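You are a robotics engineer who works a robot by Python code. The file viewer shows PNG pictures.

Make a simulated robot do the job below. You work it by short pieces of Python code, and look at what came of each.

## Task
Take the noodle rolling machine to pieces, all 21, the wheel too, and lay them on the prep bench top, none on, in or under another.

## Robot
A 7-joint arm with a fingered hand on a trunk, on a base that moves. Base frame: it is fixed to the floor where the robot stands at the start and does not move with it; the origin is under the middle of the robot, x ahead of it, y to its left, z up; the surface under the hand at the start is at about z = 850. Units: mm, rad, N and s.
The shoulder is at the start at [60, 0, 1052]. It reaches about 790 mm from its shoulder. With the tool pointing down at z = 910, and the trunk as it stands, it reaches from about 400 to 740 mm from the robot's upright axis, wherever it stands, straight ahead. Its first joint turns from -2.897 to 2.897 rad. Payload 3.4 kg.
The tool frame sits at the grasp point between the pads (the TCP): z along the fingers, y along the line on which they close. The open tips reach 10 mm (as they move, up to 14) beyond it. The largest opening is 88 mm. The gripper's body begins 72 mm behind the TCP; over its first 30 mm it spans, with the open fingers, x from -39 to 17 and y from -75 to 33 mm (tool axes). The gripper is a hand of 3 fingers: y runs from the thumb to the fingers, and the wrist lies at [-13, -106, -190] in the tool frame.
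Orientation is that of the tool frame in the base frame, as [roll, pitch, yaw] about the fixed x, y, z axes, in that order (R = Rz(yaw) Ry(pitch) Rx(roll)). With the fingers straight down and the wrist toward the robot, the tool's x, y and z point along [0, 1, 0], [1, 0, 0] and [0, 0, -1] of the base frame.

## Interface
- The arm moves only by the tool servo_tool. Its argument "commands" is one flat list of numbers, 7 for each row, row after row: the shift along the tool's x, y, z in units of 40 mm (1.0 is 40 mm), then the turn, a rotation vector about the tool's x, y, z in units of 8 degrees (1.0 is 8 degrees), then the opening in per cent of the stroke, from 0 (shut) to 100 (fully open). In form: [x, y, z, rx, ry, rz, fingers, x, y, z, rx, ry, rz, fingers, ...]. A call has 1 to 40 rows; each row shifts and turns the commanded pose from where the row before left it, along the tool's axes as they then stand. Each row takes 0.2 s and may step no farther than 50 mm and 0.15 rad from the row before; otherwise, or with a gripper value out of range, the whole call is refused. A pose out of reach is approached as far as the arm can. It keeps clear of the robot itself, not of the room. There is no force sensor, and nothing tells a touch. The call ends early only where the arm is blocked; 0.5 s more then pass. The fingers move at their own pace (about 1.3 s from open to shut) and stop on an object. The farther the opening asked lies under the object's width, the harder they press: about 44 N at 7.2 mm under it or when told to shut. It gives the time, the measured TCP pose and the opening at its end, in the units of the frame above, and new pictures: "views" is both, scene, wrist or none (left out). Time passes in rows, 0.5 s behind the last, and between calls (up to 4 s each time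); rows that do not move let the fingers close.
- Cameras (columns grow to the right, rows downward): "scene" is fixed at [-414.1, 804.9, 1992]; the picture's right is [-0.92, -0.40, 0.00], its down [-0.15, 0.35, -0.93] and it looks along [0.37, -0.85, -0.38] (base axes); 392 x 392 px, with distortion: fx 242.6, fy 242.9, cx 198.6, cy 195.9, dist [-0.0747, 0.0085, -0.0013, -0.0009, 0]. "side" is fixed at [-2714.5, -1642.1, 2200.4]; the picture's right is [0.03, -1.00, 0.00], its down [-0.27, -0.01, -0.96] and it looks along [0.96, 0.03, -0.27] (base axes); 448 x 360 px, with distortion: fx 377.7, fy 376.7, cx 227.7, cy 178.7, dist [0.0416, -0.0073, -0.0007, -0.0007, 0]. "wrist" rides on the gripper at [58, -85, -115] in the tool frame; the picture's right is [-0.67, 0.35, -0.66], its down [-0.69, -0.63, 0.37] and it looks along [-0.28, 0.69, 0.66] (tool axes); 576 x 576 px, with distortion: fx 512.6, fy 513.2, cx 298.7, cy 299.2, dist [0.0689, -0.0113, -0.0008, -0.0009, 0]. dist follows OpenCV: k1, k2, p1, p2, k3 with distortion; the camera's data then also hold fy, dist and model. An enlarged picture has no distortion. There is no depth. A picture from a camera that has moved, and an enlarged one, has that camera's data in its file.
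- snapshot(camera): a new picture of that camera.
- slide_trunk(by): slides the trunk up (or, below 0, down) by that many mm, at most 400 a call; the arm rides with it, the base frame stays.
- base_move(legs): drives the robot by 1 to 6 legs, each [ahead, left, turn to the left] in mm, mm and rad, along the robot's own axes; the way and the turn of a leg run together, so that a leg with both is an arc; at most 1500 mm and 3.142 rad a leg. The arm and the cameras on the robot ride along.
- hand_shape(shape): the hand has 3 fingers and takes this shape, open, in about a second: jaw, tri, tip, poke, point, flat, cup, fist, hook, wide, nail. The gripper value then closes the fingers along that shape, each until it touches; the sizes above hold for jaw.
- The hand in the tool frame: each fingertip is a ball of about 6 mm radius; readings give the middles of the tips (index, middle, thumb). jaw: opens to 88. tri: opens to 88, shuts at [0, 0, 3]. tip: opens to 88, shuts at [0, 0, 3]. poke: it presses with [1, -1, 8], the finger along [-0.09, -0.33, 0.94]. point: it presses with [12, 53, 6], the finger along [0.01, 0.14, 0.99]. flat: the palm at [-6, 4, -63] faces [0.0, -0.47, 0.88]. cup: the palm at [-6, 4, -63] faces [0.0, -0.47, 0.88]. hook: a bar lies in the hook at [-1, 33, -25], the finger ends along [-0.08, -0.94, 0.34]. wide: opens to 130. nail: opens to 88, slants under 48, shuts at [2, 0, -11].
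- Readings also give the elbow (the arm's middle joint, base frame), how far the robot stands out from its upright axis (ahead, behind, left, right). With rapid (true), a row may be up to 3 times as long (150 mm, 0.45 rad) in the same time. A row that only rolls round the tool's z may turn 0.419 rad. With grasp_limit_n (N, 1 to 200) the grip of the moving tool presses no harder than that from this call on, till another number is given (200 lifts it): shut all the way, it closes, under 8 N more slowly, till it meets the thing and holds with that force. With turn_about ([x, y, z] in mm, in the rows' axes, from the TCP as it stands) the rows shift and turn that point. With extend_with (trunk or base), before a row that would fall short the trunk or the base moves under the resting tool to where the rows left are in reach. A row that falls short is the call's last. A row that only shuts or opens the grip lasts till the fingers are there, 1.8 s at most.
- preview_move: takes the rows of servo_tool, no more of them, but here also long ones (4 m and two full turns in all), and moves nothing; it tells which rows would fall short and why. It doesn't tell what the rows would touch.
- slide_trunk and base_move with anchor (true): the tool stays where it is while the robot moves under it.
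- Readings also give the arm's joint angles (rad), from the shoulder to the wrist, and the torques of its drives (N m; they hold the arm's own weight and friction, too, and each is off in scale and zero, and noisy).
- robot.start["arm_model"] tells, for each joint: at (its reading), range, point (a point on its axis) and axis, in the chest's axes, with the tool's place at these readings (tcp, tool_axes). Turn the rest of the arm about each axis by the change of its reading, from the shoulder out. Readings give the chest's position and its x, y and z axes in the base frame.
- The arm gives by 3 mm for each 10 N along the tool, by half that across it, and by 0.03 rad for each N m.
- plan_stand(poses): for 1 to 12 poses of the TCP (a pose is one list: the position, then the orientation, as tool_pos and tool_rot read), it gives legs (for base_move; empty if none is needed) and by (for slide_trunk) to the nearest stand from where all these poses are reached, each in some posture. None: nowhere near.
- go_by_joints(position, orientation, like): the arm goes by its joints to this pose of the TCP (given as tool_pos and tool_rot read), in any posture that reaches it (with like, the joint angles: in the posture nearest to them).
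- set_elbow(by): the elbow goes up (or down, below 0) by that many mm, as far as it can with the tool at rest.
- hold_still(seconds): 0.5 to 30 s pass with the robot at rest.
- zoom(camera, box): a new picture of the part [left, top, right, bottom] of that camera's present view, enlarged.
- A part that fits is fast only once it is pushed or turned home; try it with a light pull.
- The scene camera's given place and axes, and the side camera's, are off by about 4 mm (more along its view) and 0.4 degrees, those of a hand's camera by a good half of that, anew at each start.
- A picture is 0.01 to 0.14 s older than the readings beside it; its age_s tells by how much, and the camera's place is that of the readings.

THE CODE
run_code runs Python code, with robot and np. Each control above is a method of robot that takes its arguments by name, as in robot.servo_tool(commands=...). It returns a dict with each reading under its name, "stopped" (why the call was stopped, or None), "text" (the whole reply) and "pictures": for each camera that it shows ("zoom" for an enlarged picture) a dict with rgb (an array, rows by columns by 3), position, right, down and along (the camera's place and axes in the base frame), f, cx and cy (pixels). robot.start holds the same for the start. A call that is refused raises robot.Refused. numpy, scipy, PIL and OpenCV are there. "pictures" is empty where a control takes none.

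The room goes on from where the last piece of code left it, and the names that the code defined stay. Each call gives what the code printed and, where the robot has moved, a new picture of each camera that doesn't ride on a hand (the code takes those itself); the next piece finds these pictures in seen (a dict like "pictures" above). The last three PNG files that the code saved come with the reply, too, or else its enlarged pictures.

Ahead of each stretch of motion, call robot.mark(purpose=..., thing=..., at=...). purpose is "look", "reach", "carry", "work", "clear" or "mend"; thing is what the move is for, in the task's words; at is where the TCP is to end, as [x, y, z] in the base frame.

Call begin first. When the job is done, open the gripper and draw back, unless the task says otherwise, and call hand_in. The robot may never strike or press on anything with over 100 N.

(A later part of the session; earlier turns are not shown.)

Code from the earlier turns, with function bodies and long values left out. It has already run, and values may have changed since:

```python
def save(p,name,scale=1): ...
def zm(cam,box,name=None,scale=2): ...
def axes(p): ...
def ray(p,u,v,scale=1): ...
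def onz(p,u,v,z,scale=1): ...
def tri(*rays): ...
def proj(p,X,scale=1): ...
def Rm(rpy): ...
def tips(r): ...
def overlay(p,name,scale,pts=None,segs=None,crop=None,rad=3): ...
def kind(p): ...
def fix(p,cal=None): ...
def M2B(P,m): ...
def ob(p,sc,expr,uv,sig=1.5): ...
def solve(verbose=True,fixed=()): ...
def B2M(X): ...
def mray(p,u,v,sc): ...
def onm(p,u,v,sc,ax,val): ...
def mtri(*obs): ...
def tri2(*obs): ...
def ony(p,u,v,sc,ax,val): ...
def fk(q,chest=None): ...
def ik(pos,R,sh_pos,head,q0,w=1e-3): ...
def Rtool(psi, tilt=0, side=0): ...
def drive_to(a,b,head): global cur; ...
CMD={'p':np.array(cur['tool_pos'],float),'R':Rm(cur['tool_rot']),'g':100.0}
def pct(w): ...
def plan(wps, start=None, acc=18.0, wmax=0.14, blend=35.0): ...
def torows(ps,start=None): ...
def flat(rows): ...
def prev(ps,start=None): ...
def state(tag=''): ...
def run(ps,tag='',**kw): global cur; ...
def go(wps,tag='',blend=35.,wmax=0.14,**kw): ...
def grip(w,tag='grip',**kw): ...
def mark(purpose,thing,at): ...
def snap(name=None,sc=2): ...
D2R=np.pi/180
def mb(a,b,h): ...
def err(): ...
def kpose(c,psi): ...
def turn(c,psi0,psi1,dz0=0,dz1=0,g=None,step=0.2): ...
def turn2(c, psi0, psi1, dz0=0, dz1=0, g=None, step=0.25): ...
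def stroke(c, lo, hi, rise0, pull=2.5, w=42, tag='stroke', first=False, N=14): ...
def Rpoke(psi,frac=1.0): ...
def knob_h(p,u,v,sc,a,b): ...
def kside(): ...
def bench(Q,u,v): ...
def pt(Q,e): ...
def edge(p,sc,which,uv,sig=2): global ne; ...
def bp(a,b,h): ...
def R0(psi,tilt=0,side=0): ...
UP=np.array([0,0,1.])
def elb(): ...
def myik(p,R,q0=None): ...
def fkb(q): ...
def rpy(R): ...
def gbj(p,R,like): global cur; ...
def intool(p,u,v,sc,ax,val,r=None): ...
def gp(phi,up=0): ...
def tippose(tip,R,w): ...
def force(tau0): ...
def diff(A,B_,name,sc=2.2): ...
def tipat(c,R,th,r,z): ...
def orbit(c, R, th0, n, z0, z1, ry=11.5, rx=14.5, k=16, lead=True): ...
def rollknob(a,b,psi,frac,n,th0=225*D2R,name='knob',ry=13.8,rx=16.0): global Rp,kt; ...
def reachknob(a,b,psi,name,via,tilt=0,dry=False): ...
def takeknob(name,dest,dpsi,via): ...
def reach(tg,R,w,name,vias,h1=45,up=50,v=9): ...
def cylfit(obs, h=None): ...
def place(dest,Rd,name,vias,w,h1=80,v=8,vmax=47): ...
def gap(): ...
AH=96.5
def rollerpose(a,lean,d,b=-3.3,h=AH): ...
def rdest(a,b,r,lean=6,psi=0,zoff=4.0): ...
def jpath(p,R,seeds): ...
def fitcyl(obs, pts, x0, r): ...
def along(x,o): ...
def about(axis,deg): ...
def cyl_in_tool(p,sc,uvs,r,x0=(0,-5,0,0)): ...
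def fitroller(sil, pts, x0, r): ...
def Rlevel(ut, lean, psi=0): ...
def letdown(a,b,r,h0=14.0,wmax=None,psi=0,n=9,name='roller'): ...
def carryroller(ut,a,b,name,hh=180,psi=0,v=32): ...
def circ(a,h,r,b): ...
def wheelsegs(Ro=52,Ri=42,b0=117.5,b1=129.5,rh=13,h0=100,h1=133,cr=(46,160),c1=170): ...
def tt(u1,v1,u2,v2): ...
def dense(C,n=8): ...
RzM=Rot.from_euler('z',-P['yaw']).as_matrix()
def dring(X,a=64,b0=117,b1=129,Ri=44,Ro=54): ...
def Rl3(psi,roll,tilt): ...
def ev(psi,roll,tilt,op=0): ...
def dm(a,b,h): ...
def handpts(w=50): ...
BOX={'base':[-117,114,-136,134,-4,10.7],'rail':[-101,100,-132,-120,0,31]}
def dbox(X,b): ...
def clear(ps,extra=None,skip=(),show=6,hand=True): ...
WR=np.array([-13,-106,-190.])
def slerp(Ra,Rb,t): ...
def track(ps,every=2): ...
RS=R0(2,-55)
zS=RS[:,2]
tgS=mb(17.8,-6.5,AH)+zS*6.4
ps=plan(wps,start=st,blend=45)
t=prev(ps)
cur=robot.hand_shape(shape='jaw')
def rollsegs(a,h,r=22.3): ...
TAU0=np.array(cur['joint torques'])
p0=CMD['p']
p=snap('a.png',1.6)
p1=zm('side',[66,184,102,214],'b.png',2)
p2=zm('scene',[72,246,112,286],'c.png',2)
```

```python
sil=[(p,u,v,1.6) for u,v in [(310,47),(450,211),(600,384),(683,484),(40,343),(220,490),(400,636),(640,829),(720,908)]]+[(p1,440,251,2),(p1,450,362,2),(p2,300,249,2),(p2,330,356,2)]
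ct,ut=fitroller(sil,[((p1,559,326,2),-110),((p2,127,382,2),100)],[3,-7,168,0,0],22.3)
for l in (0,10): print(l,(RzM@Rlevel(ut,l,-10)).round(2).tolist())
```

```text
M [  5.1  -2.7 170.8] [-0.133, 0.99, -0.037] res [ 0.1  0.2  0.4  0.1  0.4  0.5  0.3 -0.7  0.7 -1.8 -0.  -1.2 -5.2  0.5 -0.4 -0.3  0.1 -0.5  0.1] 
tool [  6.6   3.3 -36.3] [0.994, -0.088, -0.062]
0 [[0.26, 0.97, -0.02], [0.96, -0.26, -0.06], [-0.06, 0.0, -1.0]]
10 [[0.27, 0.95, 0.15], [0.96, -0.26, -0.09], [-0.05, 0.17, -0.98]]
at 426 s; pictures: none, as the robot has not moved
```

```python
def rollpts(ct,ut,long=False):
    S=[(s,23.5) for s in np.linspace(-100,62,10)]+[(s,8) for s in (80,90,98)]
    return np.array([[*(ct+ut*s),r] for s,r in S])
BOX['rear']=[40,88,-110,100,72,120]; BOX['wheel']=[10,118,115,172,40,151]
dest=bp(153,-290,30); Rl=Rlevel(ut,0,-10)
ps=plan([(mb(58,-25,178),Rlevel(ut,42,0),None,20),(mb(85,-130,185),Rlevel(ut,27,-5),None,34),(mb(125,-265,150),Rlevel(ut,14,-10),None,34),(dest+UP*35,Rlevel(ut,3,-10),None,28),(dest,Rl,None,14)],blend=45,wmax=0.1)
t=prev(ps); print(len(ps),t); track(ps,3); clear(ps,rollpts(ct,ut))
clear([(bp(153,-290,11),R0(-10),pct(58))])
```

```text
18 every row is in reach
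fingertips at the last pose, as now bent (base frame): [[673.0, -416.0, 881.0], [660.0, -421.0, 884.0], [661.0, -408.0, 882.0]]
0 [ 36.  -9. 151.] wrist [-179.  -26.  180.] 427 [0.24, 0.87, 0.75, 1.98, 0.27, -1.31, -0.64] 0
3 [ 61. -38. 179.] wrist [-142.  -28.  256.] 454 [0.31, 0.74, 0.84, 1.87, 0.69, -1.02, -0.87] 0
6 [  86. -132.  181.] wrist [ -93. -108.  304.] 482 [0.48, 0.66, 0.81, 1.74, 1.05, -0.68, -1.22] 0
9 [ 113. -223.  161.] wrist [ -44. -192.  309.] 524 [0.56, 0.76, 0.73, 1.51, 1.41, -0.52, -1.67] 0
12 [ 139. -278.  105.] wrist [  10. -247.  278.] 578 [0.56, 1.05, 0.76, 1.14, 1.74, -0.6, -2.21] 0
15 [ 153. -290.   47.] wrist [  44. -263.  234.] 615 [0.47, 1.32, 0.82, 0.78, 1.86, -0.71, -2.51] 0
17 [ 153. -290.   26.] wrist [  50. -264.  216.] 621 [0.44, 1.4, 0.83, 0.67, 1.88, -0.73, -2.58] 0
   studFL (18.0, 0, [61.0, -93.0, -123.0])
   rear (19.7, 0, [0.0, -6.0, 2.0])
   bench (20.7, 17, [5.0, 6.0, 3.0])
   postFL (23.4, 0, [61.0, -93.0, -123.0])
   wheel (24.5, 0, [104.0, -5.0, -42.0])
   studFR (28.0, 0, [-11.0, -68.0, -140.0])
   bench (2.0, 0, [5.0, 35.0, 3.0])
   cutters (9.5, 0, [0.0, -41.0, -31.0])
   rear (85.3, 0, [61.0, -93.0, -123.0])
   brgR (99.7, 0, [61.0, -93.0, -123.0])
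   postBR (101.0, 0, [61.0, -93.0, -123.0])
   studBR (106.7, 0, [61.0, -93.0, -123.0])
at 426 s; pictures: scene, side
```

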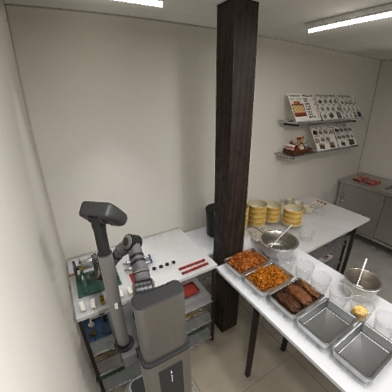

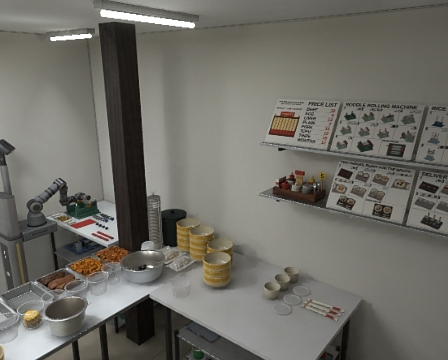

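```python
assert t.startswith('every')
run(ps,'carry'); print(cur['fingertips'],B2M(tips(cur)),elb())
p=snap('a.png',1.4)
p1=zm('side',[86,190,122,222],'b.png',2)
p2=zm('scene',[115,232,165,282],'c.png',2)
```

```text
carry t 431.3 M [ 153.6 -289.4   26. ] err [0.6 0.6 0. ] rot mrad [-1.3  7.2  0.5] w 17.6 stop None q [0.43, 1.41, 0.87, 0.65, 1.86, -0.75, -2.59] tau [0.02, -20.52, 3.87, -5.89, -0.5, 0.93, 0.14]
[[5.1, 5.4, 0.1], [-9.0, -0.3, -6.5], [-0.3, -8.1, -2.2]] [[ 160.2 -285.9   25.5]
 [ 151.2 -297.6   33. ]
 [ 145.8 -287.5   28.2]] [-258.4 -267.   275.7]
at 431 s; pictures: scene, side, a.png, b.png, c.png
```

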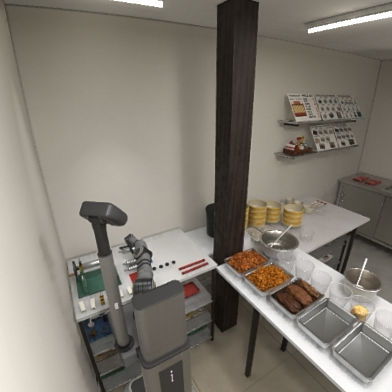

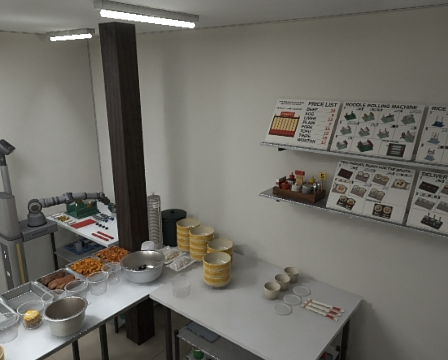

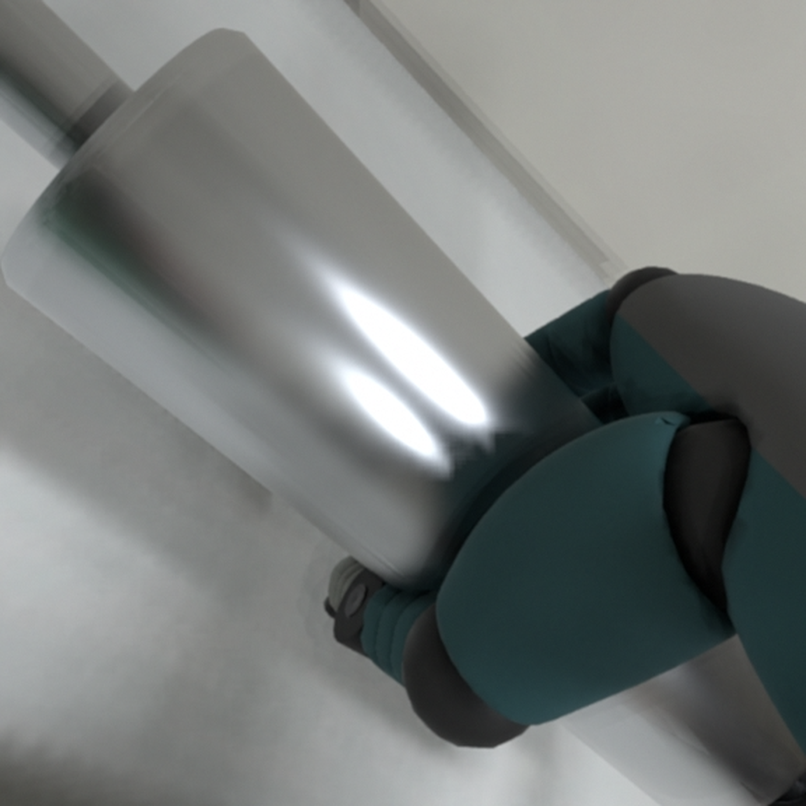

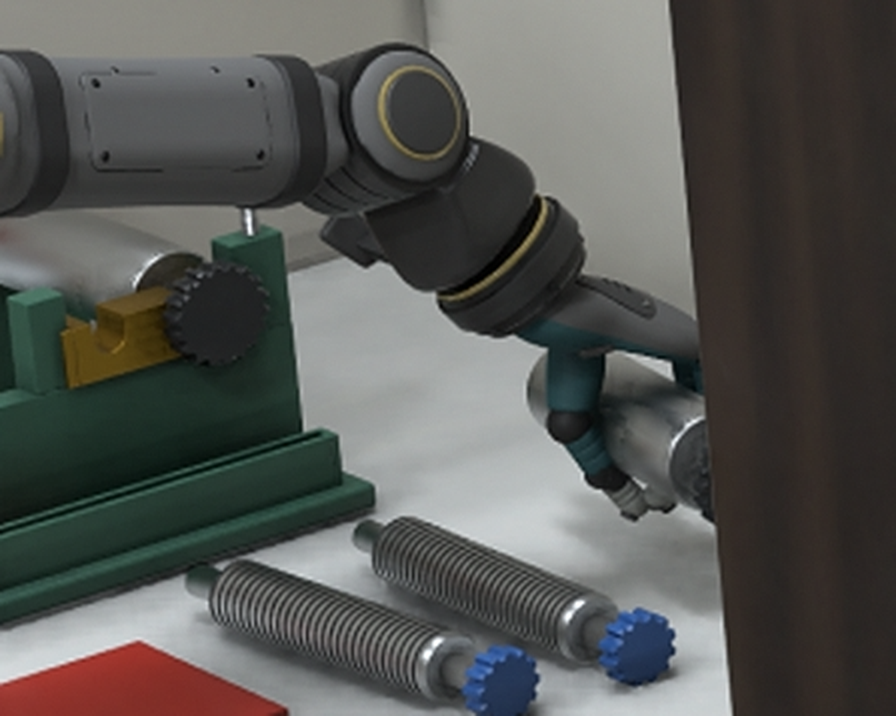

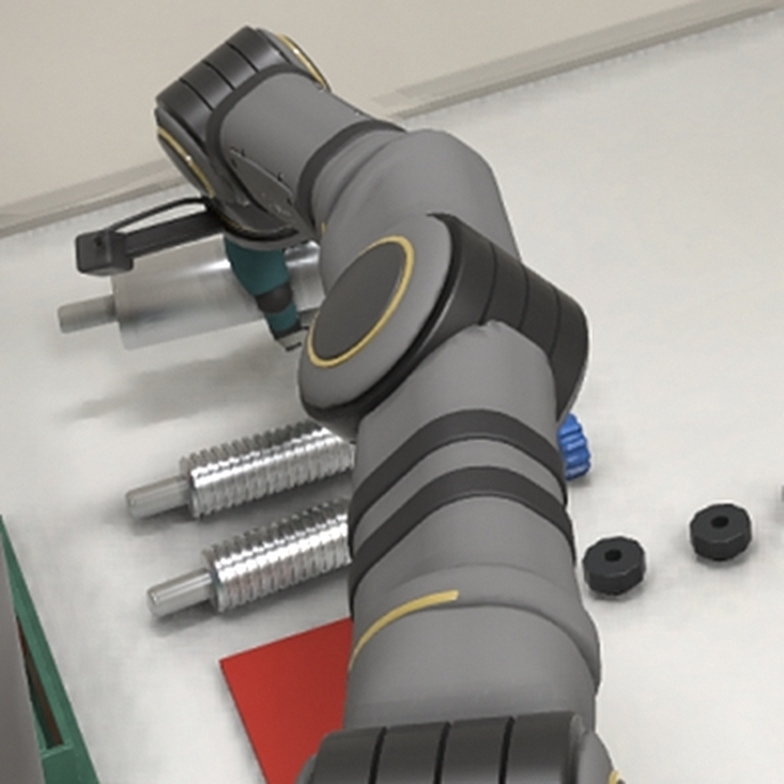

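```python
def letdown2(a,b,psi,w0=10,w1=47,wmax=57,h0=13,n=10):
    Ra=CMD['R']; Rb=R0(psi)
    ps=plan([(bp(a,b,h0),None,None,7)])
    for i in range(1,n+1):
        s=i/n; ps.append((bp(a,b,h0-1.5*s),slerp(Ra,Rb,min(1,s*1.3)),pct(w0+(w1-w0)*s)))
    ps.append((ps[-1][0],ps[-1][1],pct(wmax)))
    run(ps,'letdown'); print(cur['fingertips'])
letdown2(153,-290,-10)
p=snap('a.png',1.4)
p1=zm('side',[86,190,122,222],'b.png',2)
p2=zm('scene',[115,232,165,282],'c.png',2)
```

```text
letdown t 435.3 M [ 153.7 -291.2    9.1] err [ 0.7 -1.2  1.6] rot mrad [ 0.5 -2.7 -2. ] w 57.2 stop None q [0.48, 1.47, 0.94, 0.65, 1.91, -0.68, -2.74] tau [-0.64, -14.01, 3.1, -3.7, -0.09, 0.33, 0.03]
[[4.9, 34.4, 2.8], [-9.1, 33.4, 2.5], [-0.2, -35.1, 3.6]]
at 435 s; pictures: scene, side, a.png, b.png, c.png
```

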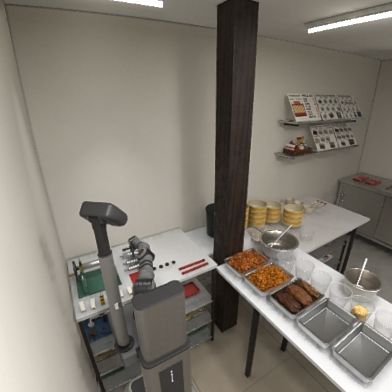

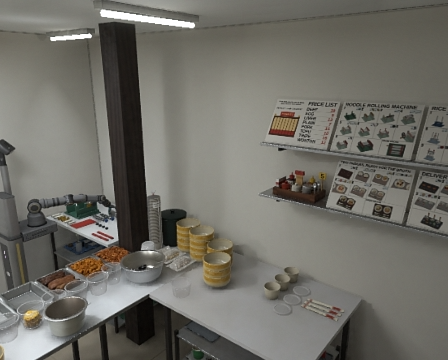

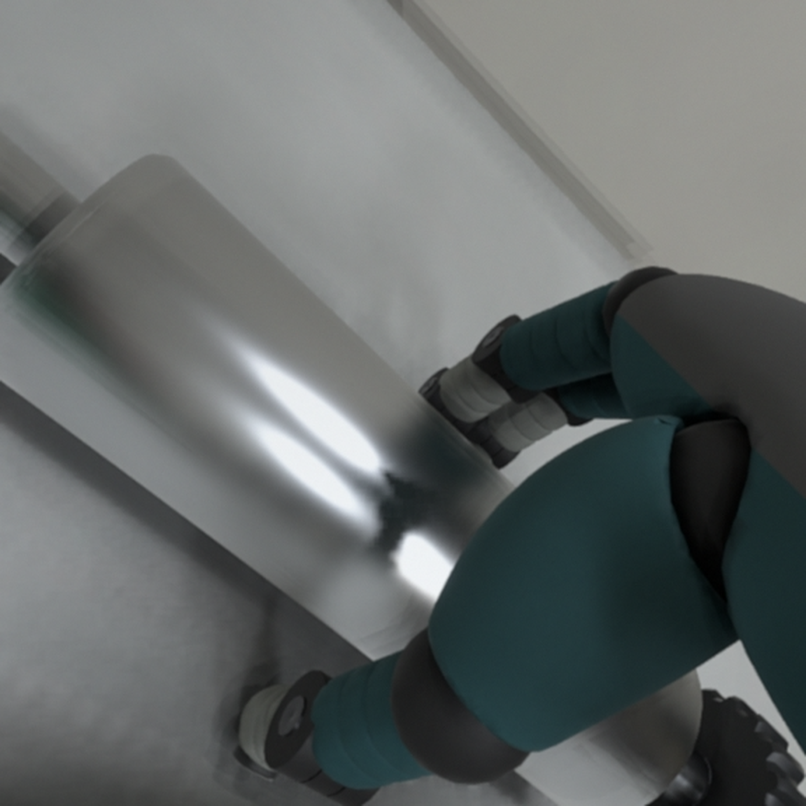

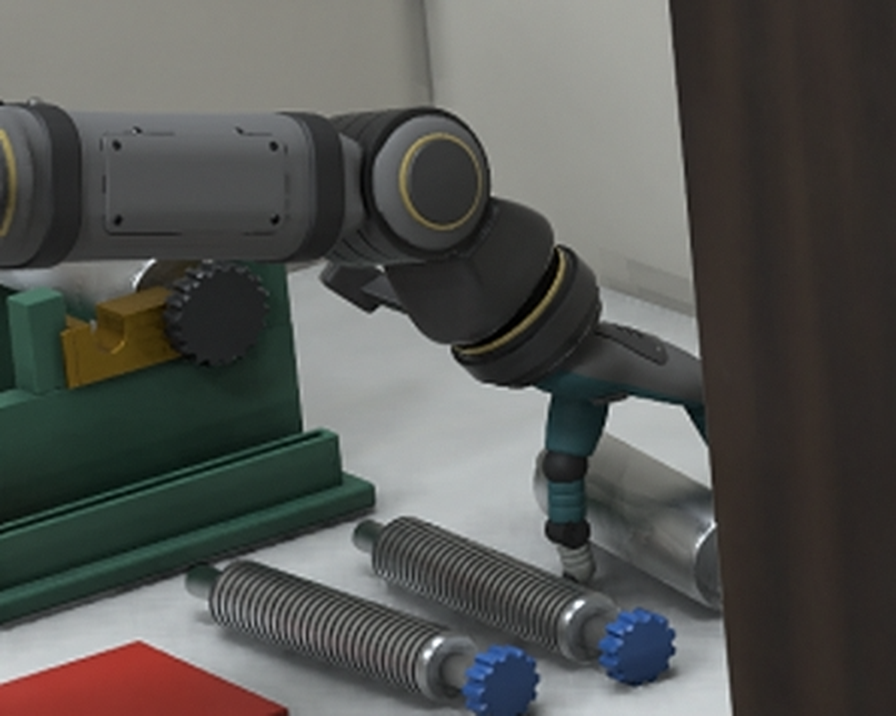

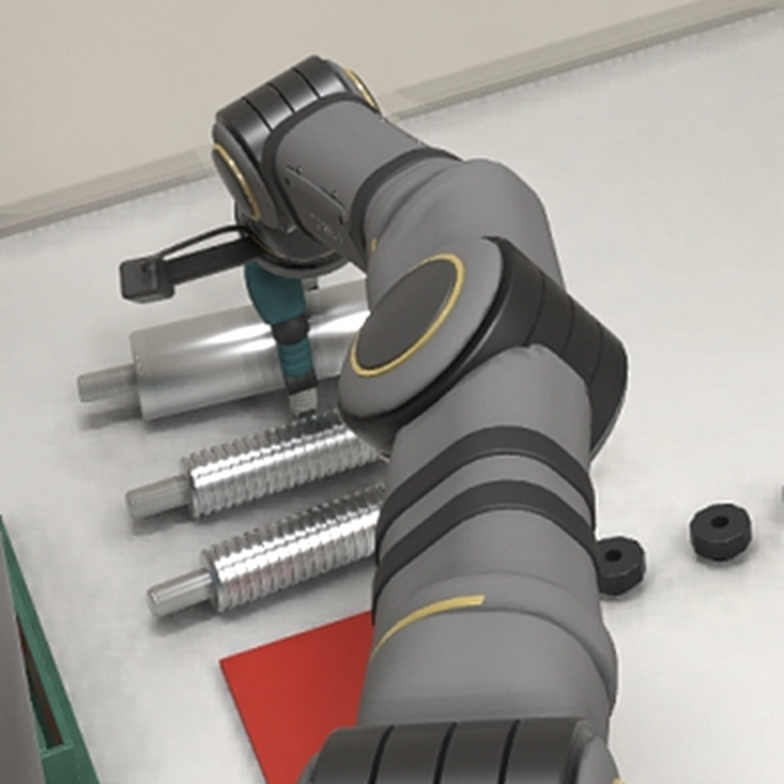

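```python
sil=[(p,u,v,1.4) for u,v in [(180,163),(300,277),(420,390),(510,483),(2,383),(190,524),(370,660),(520,769)]]+[(p2,200,318,2),(p2,220,398,2)]
ct2,ut2=fitroller(sil,[((p2,80,388,2),100)],[153,-283,19,0.17,0],22.3)
pb=snap(); diff(p,pb,'a.png',1.4)
```

```text
M [ 156.4 -288.2   20.6] [0.11, 0.994, 0.004] res [ 0.1  0.2  0.5 -0.5 -0.2  0.3  0.5 -0.4 -2.2 -1.5  0.   0.2 -0. ] 
tool [  3.4   2.2 -11.5] [0.998, -0.066, -0.003]
at 435 s; pictures: a.png
```

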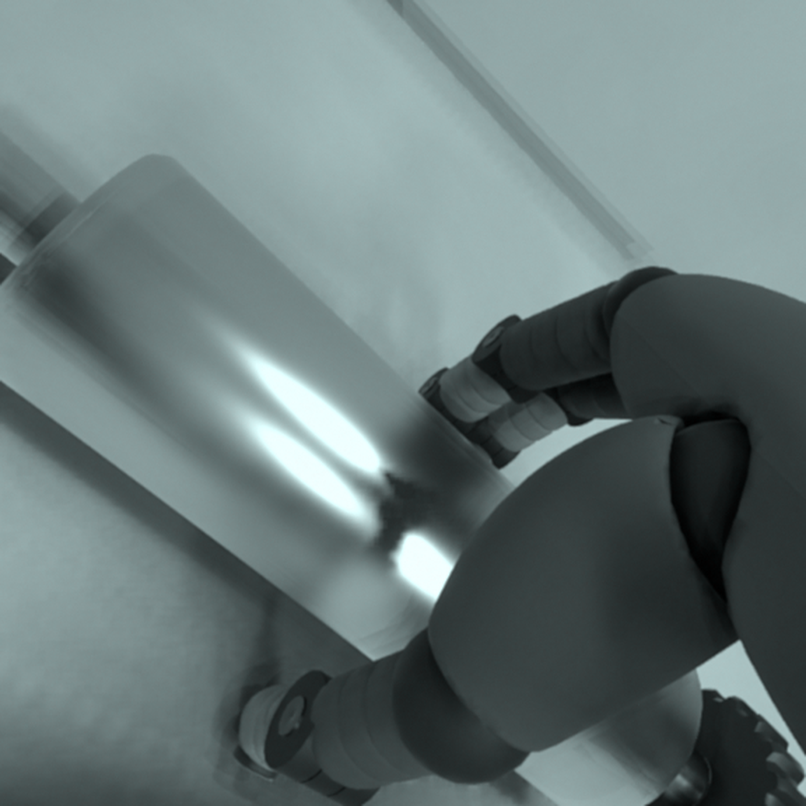

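```python
ps_=zm('side',[66,198,96,222],None)
def boxsegs(b):
    a0,a1,b0,b1,h0,h1=b
    return [[mb(a0,b0,h),mb(a1,b0,h),mb(a1,b1,h),mb(a0,b1,h),mb(a0,b0,h)] for h in (h0,h1)]+[[mb(a,bb,h0),mb(a,bb,h1)] for a in (a0,a1) for bb in (b0,b1)]
overlay(fix(ps_),'a.png',2.4,segs=boxsegs([-103,102,-132,-120,10.7,30])+boxsegs([-76,-17,-94.5,-77.1,78.3,120])+boxsegs([-117,114,-136,134,0,10.7]))
save(ps_,'b.png',2.4)
```

```text
at 435 s; pictures: a.png, b.png
```

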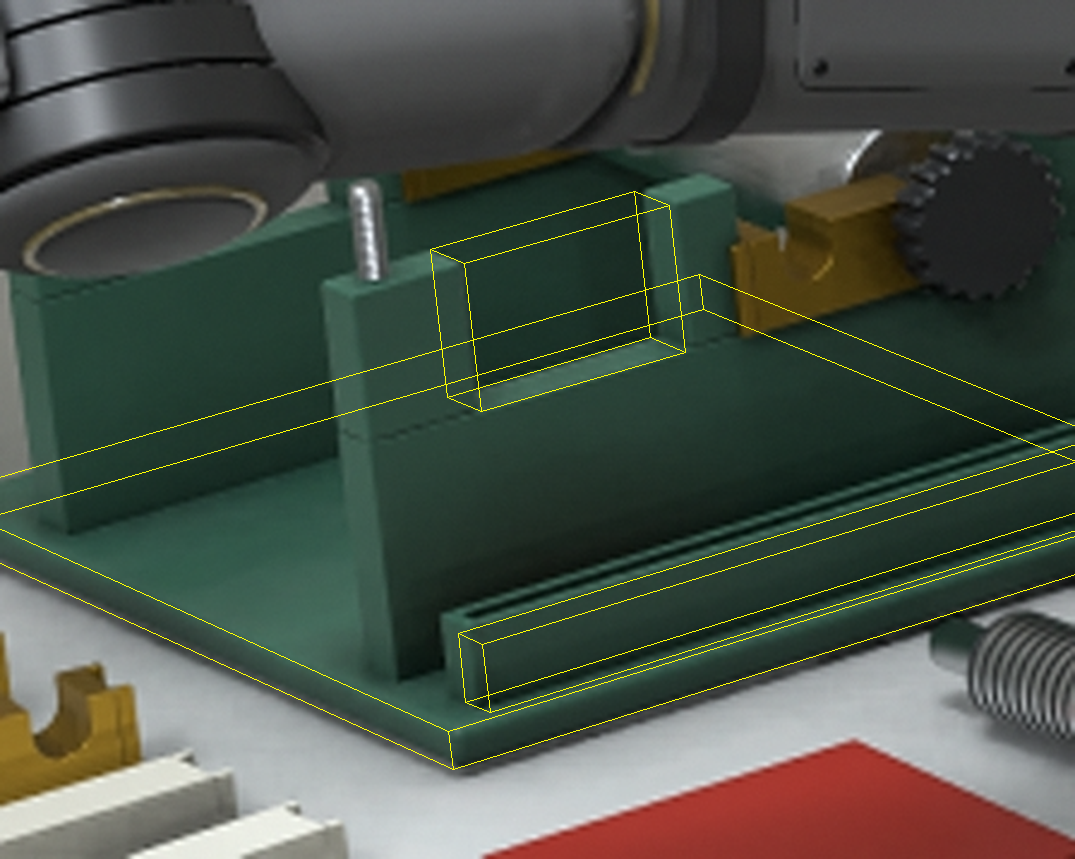

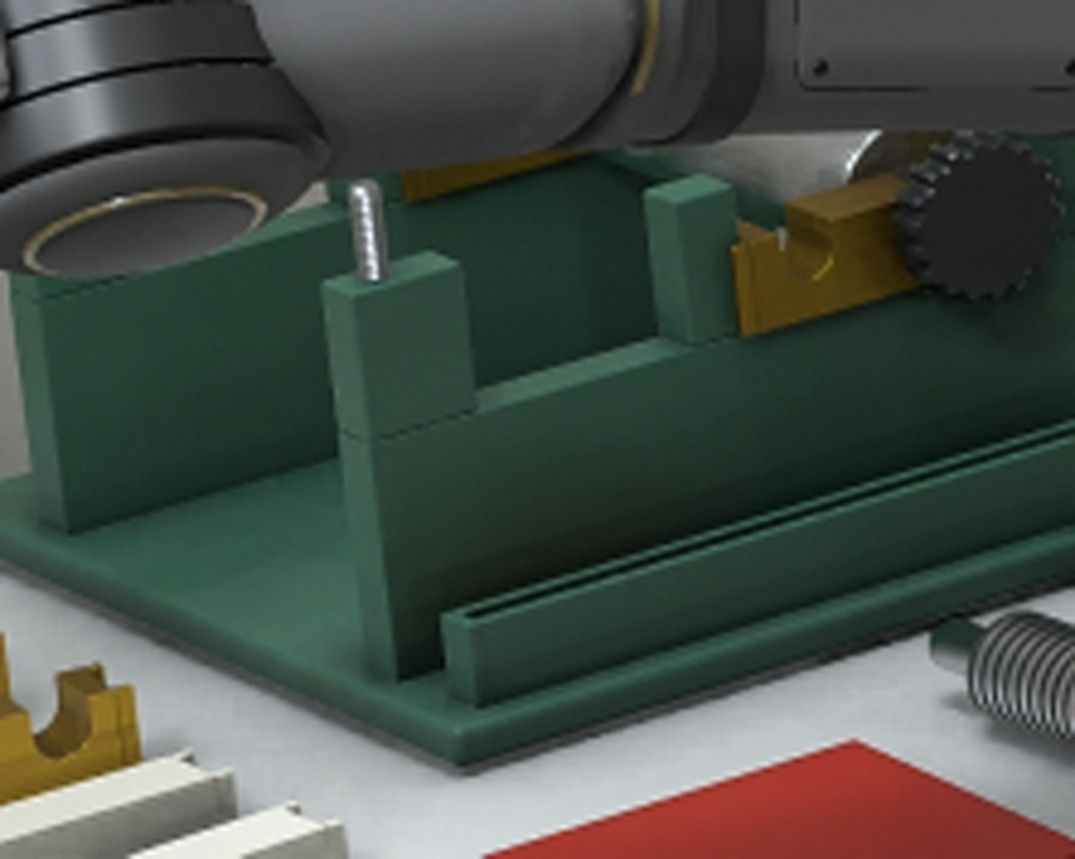

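```python
BOX['rail']=[-104,102,-129,-116,0,35]; BOX['smooth1']=[120,192,-402,-186,-4,43]
RG=R0(0,0); tgG=mb(61.0,22,AH-32)
p0=CMD['p']
ps=plan([(p0+UP*52,None,None,30),(mb(120,-240,140),R0(-8,-8),None,47),(mb(65,-100,185),R0(-3,-6),None,47),(mb(61,22,178),RG,60,47),(tgG+UP*70,RG,60,25)],blend=40)
t=prev(ps); print(len(ps),t); track(ps,3); clear(ps[2:])
clear([(tgG,RG,pct(60))],skip=('rear',))
```

```text
14 every row is in reach
fingertips at the last pose, as now bent (base frame): [[813.0, -128.0, 987.0], [805.0, -139.0, 987.0], [756.0, -90.0, 987.0]]
0 [ 153. -290.   15.] wrist [  46. -284.  205.] 621 [0.5, 1.45, 0.94, 0.67, 1.91, -0.69, -2.73] 0
3 [ 136. -265.  100.] wrist [  17. -259.  282.] 587 [0.62, 1.14, 0.93, 1.07, 1.86, -0.66, -2.5] 0
6 [  90. -164.  165.] wrist [ -39. -165.  340.] 534 [0.61, 0.83, 0.96, 1.45, 1.8, -0.65, -2.18] 0
9 [ 63. -37. 181.] wrist [-53. -47. 366.] 544 [0.35, 0.83, 1.0, 1.36, 1.84, -0.85, -2.12] 0
12 [ 61.  22. 142.] wrist [-45.   9. 332.] 564 [0.16, 0.97, 0.95, 1.22, 1.8, -0.91, -2.09] 0
13 [ 61.  22. 134.] wrist [-45.   9. 325.] 563 [0.15, 0.98, 0.94, 1.23, 1.79, -0.89, -2.07] 0
   rear (8.6, 11, [5.0, 36.0, 3.0])
   smooth1 (15.4, 0, [-9.0, 34.0, 3.0])
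   studBR (29.1, 6, [-9.0, 35.0, 3.0])
   cutters (32.2, 0, [0.0, -34.0, 2.0])
   postBL (45.4, 11, [5.0, 36.0, 3.0])
   studBL (47.5, 11, [5.0, 40.0, -15.0])
   brgL (36.9, 0, [8.0, 29.0, -55.0])
   postBL (37.1, 0, [10.0, 25.0, -69.0])
   studBL (40.3, 0, [10.0, 25.0, -69.0])
   wallL (42.8, 0, [5.0, 40.0, -15.0])
   postCL (42.8, 0, [0.0, -37.0, -64.0])
   base (44.8, 0, [5.0, 36.0, 3.0])
at 435 s; pictures: scene, side
```

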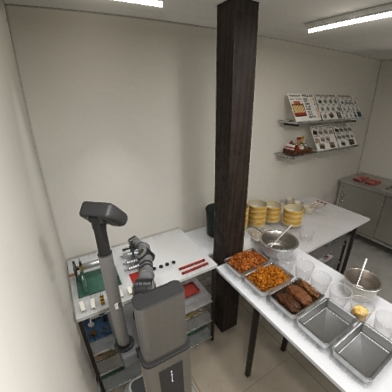

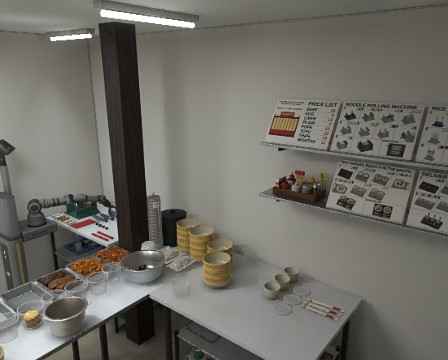

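```python
CT=np.array([-22,3.3,-36.]); UT=np.array([1.,0,0])
def rw(ct,ut,Rg):
    # roller with wheel, as spheres in the tool frame; Rg = hand orientation at the grasp (for the crank's place)
    S=[[*(ct+ut*s),r] for s,r in [(s,23.5) for s in np.linspace(-88,51,9)]+[(s,7.6) for s in (80,88,96)]+[(112,14),(120,14)]]
    e1=np.array([0,1.,0]); e1-=ut*(e1@ut); e1/=np.linalg.norm(e1); e2=np.cross(ut,e1)
    S+=[[*(ct+ut*123+48*(e1*np.cos(t)+e2*np.sin(t))),7.5] for t in np.linspace(0,2*np.pi,24,endpoint=False)]
    S+=[[*(ct+ut*s+49*(e1*np.sin(160*D2R)-e2*np.cos(160*D2R))),8] for s in (140,152,163)]
    return np.array(S)
def held(c,ct,ut,lean,psi):
    Rr=Rlevel(ut,lean,psi); return mb(*c)-Rr@ct,Rr
def turnplan(ct,ut,start=None,last=(-46,0,150)):
    W=[]
    for c,lean,psi,v in (((45,-20,196),0,-8,22),((10,-20,208),-8,-45,40),((-20,-15,208),-18,-90,40),((-40,-8,208),-26,-135,40),((-46,0,200),-29,-176,40),(last,-29,-180,22)):
        pp_,Rr=held(c,ct,ut,lean,psi); W.append((pp_,Rr,None,v))
    return plan(W,start=start,blend=30,wmax=0.13)
st=dict(p=tgG+UP*50,R=RG,g=0)
pt=turnplan(CT,UT,st)
q=np.array([0.15,0.98,0.94,1.23,1.79,-0.89,-2.07])
for i,(p_,R_,g) in enumerate(pt):
    q,e=myik(p_,R_,q)
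    if i%3==0 or i==len(pt)-1: print(i,B2M(p_).round(),B2M(p_+R_@WR).round(),q.round(2).tolist(),round(e))
clear(pt,rw(CT,UT,RG),skip=('rear','wheel'))
```

```text
0 [ 58.  19. 122.] [-48.   8. 312.] [0.16, 0.98, 0.91, 1.26, 1.77, -0.88, -2.01] 0
3 [ 40.   2. 162.] [-62.  15. 354.] [0.15, 0.87, 0.92, 1.29, 1.84, -1.05, -1.84] 0
6 [ 25.   2. 170.] [-51.  40. 370.] [0.02, 0.91, 0.87, 1.11, 1.93, -1.33, -1.6] 0
9 [ 14.   1. 173.] [-35.  50. 380.] [-0.07, 0.98, 0.84, 0.91, 2.02, -1.55, -1.36] 0
12 [  6.  -0. 174.] [-18.  46. 386.] [-0.12, 1.05, 0.82, 0.74, 2.12, -1.71, -1.09] 0
15 [ -1.  -3. 175.] [ -9.  33. 390.] [-0.11, 1.06, 0.83, 0.69, 2.23, -1.78, -0.75] 0
18 [ -8.  -8. 176.] [-10.  17. 393.] [-0.04, 1.02, 0.86, 0.78, 2.35, -1.76, -0.35] 0
21 [-15. -13. 175.] [-15.   3. 392.] [0.03, 0.97, 0.86, 0.89, 2.47, -1.68, 0.05] 0
24 [-21. -18. 171.] [-21.  -4. 389.] [0.07, 0.92, 0.84, 0.99, 2.56, -1.59, 0.43] 0
27 [-25. -22. 129.] [-25.  -9. 347.] [0.1, 0.94, 0.81, 1.11, 2.58, -1.44, 0.64] 0
28 [-26. -22. 120.] [-25.  -9. 338.] [0.11, 0.94, 0.8, 1.13, 2.58, -1.42, 0.65] 0
   studBL (1.4, 4, [101.0, 16.0, 10.0])
   studBR (4.6, 18, [130.0, 20.0, 10.0])
   postBL (12.0, 1, [101.0, 16.0, 10.0])
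   brgL (15.0, 0, [101.0, 3.0, 12.0])
   room (16.9, 0, [141.0, 20.0, 10.0])
   postCL (18.2, 28, [-110.0, 3.0, -36.0])
at 435 s; pictures: none, as the robot has not moved
```

```python
ps=plan([(p0+UP*52,None,None,30),(mb(120,-240,140),R0(-8,-8),None,47),(mb(65,-100,185),R0(-3,-6),None,47),(mb(61,22,185),RG,60,47),(tgG+UP*66,RG,60,28),(tgG+UP*14,RG,60,18),(tgG,RG,60,8)],blend=40)
t=prev(ps); assert t.startswith('every'),t
mark('clear','front smooth roller',p0+UP*52); mark('reach','rear smooth roller with the wheel',tgG)
run(ps,'reach'); print(cur['fingertips'],elb())
TAU0=np.array(cur['joint torques'])
p=snap(); overlay(fix(p),'a.png',1.5,pts=list(tips(cur)),segs=rollsegs(64,AH)+wheelsegs(54,44,117,129))
p1=zm('side',[66,184,102,214],'b.png',2)
```

```text
reach t 439.4 M [61.2 23.  65.3] err [0.2 1.  0.8] rot mrad [-4.  -0.6  0.5] w 60.4 stop None q [0.12, 1.08, 0.85, 1.25, 1.67, -0.79, -1.95] tau [0.16, -12.21, 3.52, -3.83, -0.38, 0.2, 0.08]
[[5.1, 36.5, 2.8], [-8.8, 36.5, 3.2], [-0.3, -35.9, 1.8]] [-265.2 -188.7  362.2]
at 439 s; pictures: scene, side, a.png, b.png
```

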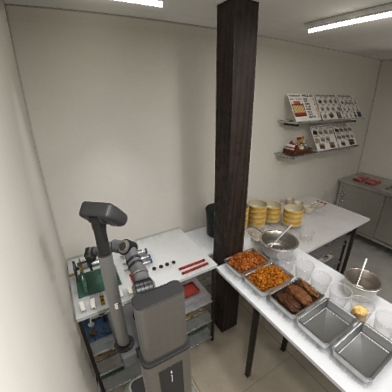

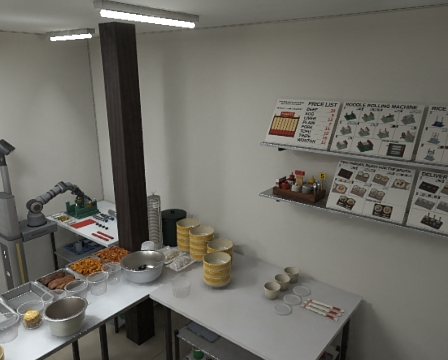

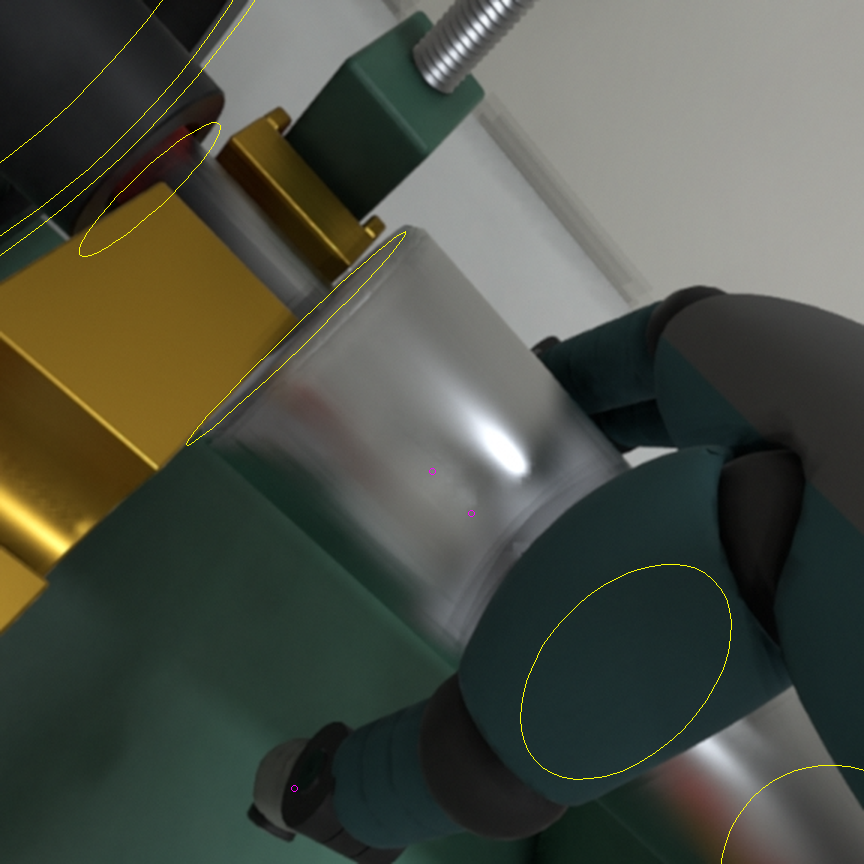

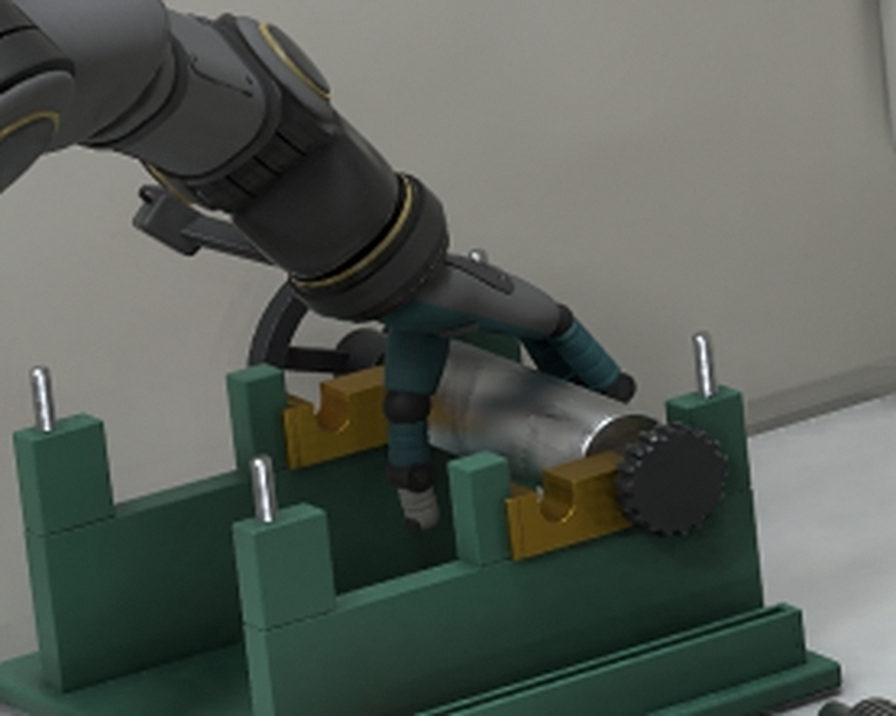

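```python
grip(0,'close',grasp_limit_n=200); print(cur['fingertips'],force(TAU0))
mark('carry','rear smooth roller with the wheel',mb(-26,-22,56))
p0=CMD['p']
go([(p0+UP*16,None,None,6),(p0+UP*52,None,None,11)],'lift',blend=5); print(cur['fingertips'],force(TAU0))
p=snap('a.png',1.6)
p1=zm('side',[66,180,102,210],'b.png',2)
p2=zm('scene',[66,244,106,284],'c.png',2)
```

```text
close t 442.0 M [60.8 22.8 63.1] err [-0.2  0.8 -1.4] rot mrad [-3.   1.6  0.5] w 19.1 stop None q [0.12, 1.08, 0.85, 1.25, 1.66, -0.79, -1.94] tau [-0.29, -15.59, 4.87, -6.61, -0.94, 0.46, 0.13]
[[4.0, 7.9, -2.3], [-10.3, 2.0, -0.8], [1.5, -5.9, -0.7]] [1.8 0.5 5.9]
lift t 444.9 M [ 62.3  21.8 116.4] err [ 1.3 -0.2 -0.1] rot mrad [2.  2.6 1.5] w 16.4 stop None q [0.15, 1.0, 0.93, 1.24, 1.76, -0.87, -2.05] tau [0.24, -18.2, 5.79, -7.12, -1.11, 0.7, 0.09]
[[3.0, 8.5, -1.0], [-9.4, 1.6, -0.1], [1.2, -7.5, -1.0]] [-0.3 -0.6 11.1]
at 445 s; pictures: scene, side, a.png, b.png, c.png
```

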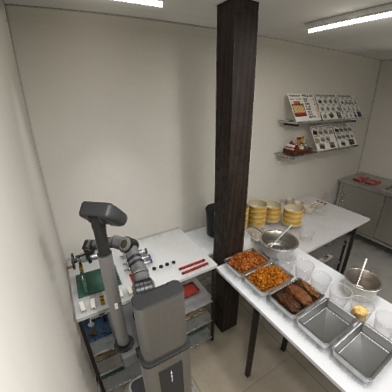

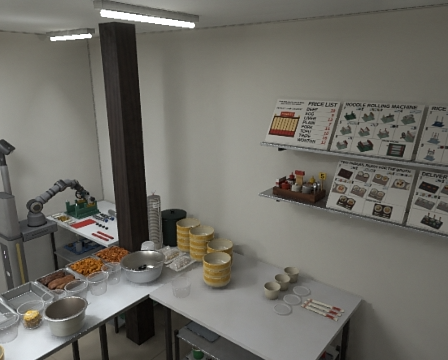

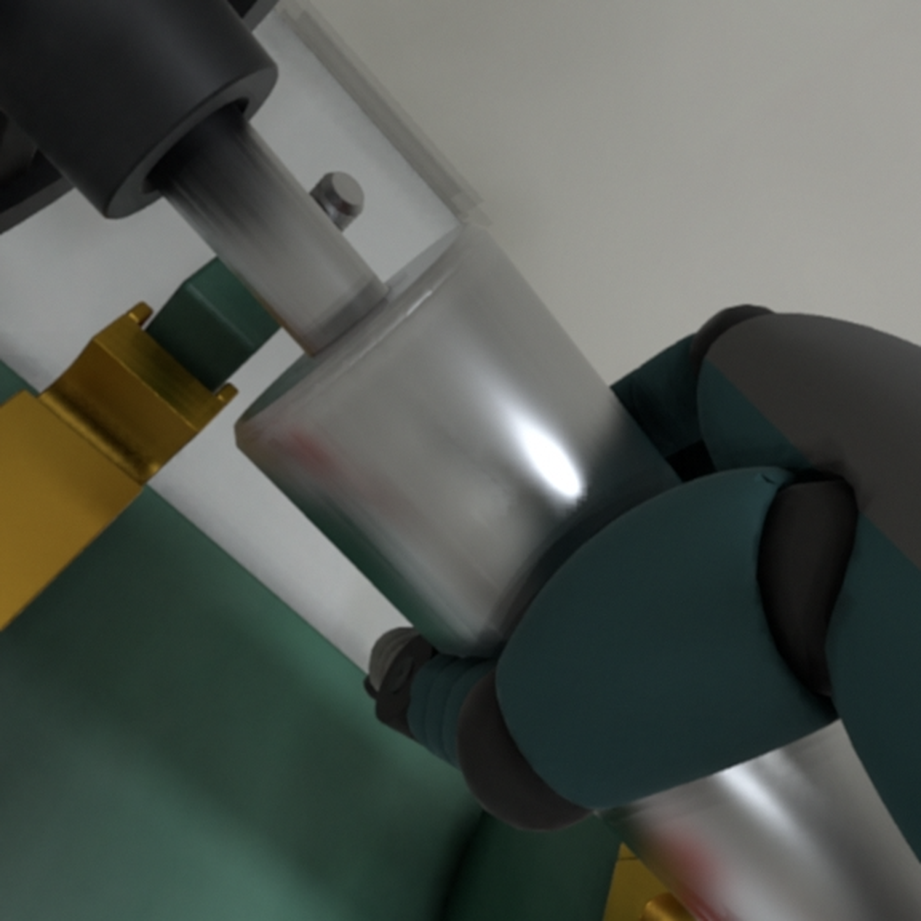

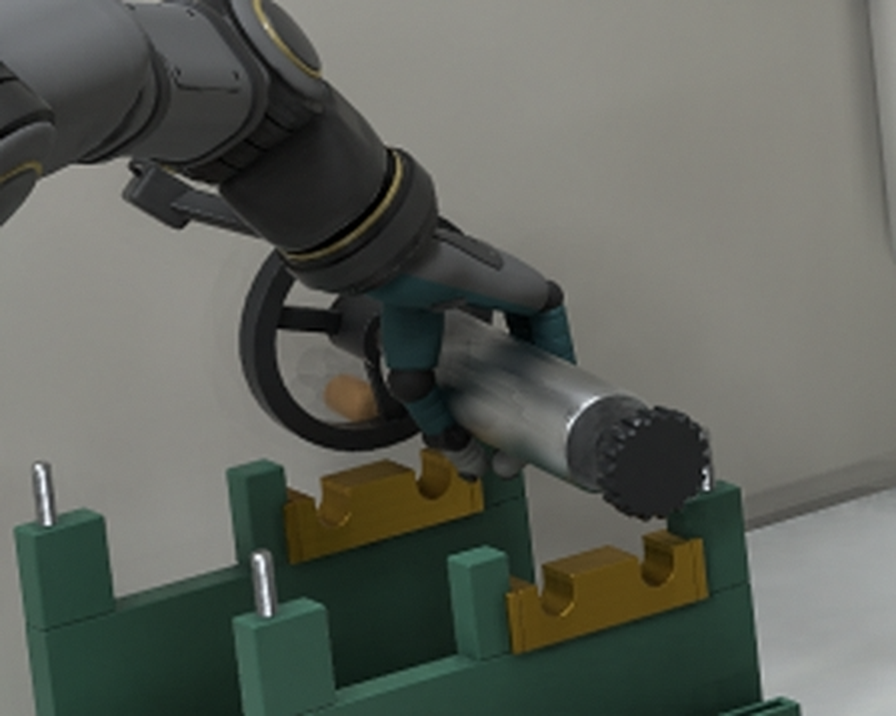

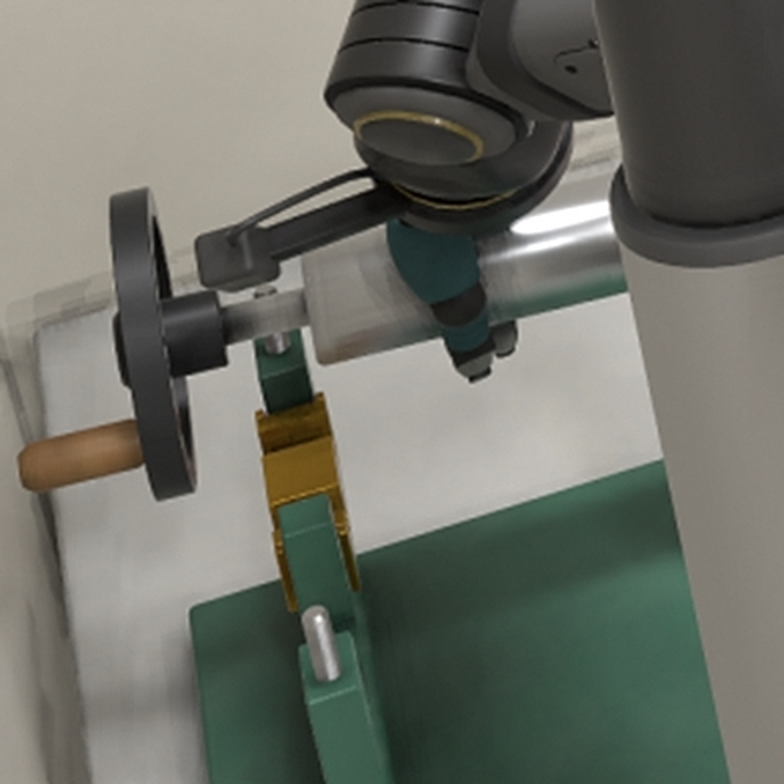

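```python
sil=[(p,u,v,1.6) for u,v in [(490,233),(550,308),(611,385),(682,483),(241,449),(330,541),(420,633),(597,813),(685,905)]]+[(p1,560,352,2),(p1,540,467,2),(p2,560,209,2),(p2,560,310,2)]
ct,ut=fitroller(sil,[((p1,656,463,2),-110),((p,198,148,1.6),101.5),((p2,226,328,2),101.5),((p2,308,310,2),73)],[64,0,152,0,0],22.3)
def rsegs(ct,ut,r=None):
    r=r or cur; R_=Rm(r['tool_rot']); c=np.array(r['tool_pos'])+R_@ct; u=R_@ut
    e1=np.cross(u,UP); e1/=np.linalg.norm(e1); e2=np.cross(e1,u)
    C=lambda s,rad:[c+u*s+rad*(e1*np.cos(t)+e2*np.sin(t)) for t in np.linspace(0,2*np.pi,49)]
    return [C(73,22.3),C(-73,22.3),C(-110,23.3),C(101.5,13.5),C(117,54),C(129,54),C(117,44),C(73,7.5)]
overlay(fix(p),'a.png',1.6,segs=rsegs(ct,ut)); overlay(fix(p1),'b.png',2,segs=rsegs(ct,ut)); overlay(fix(p2),'c.png',2,segs=rsegs(ct,ut))
```

```text
M [ 64.3  -1.2 151.6] [0.031, 0.999, 0.039] res [ 0.1  0.3  0.5 -0.1 -0.1  0.1  0.1 -0.1 -0.1  1.1 -0.4 -8.7 -0.2 -0.2  0.2  0.2  0.2 -0.2  0.2 -0.7  0.3 -1.1  0.4  0.8  0.7] 
tool [-22.9   1.9 -35.3] [0.999, 0.032, -0.037]
at 445 s; pictures: a.png, b.png, c.png
```

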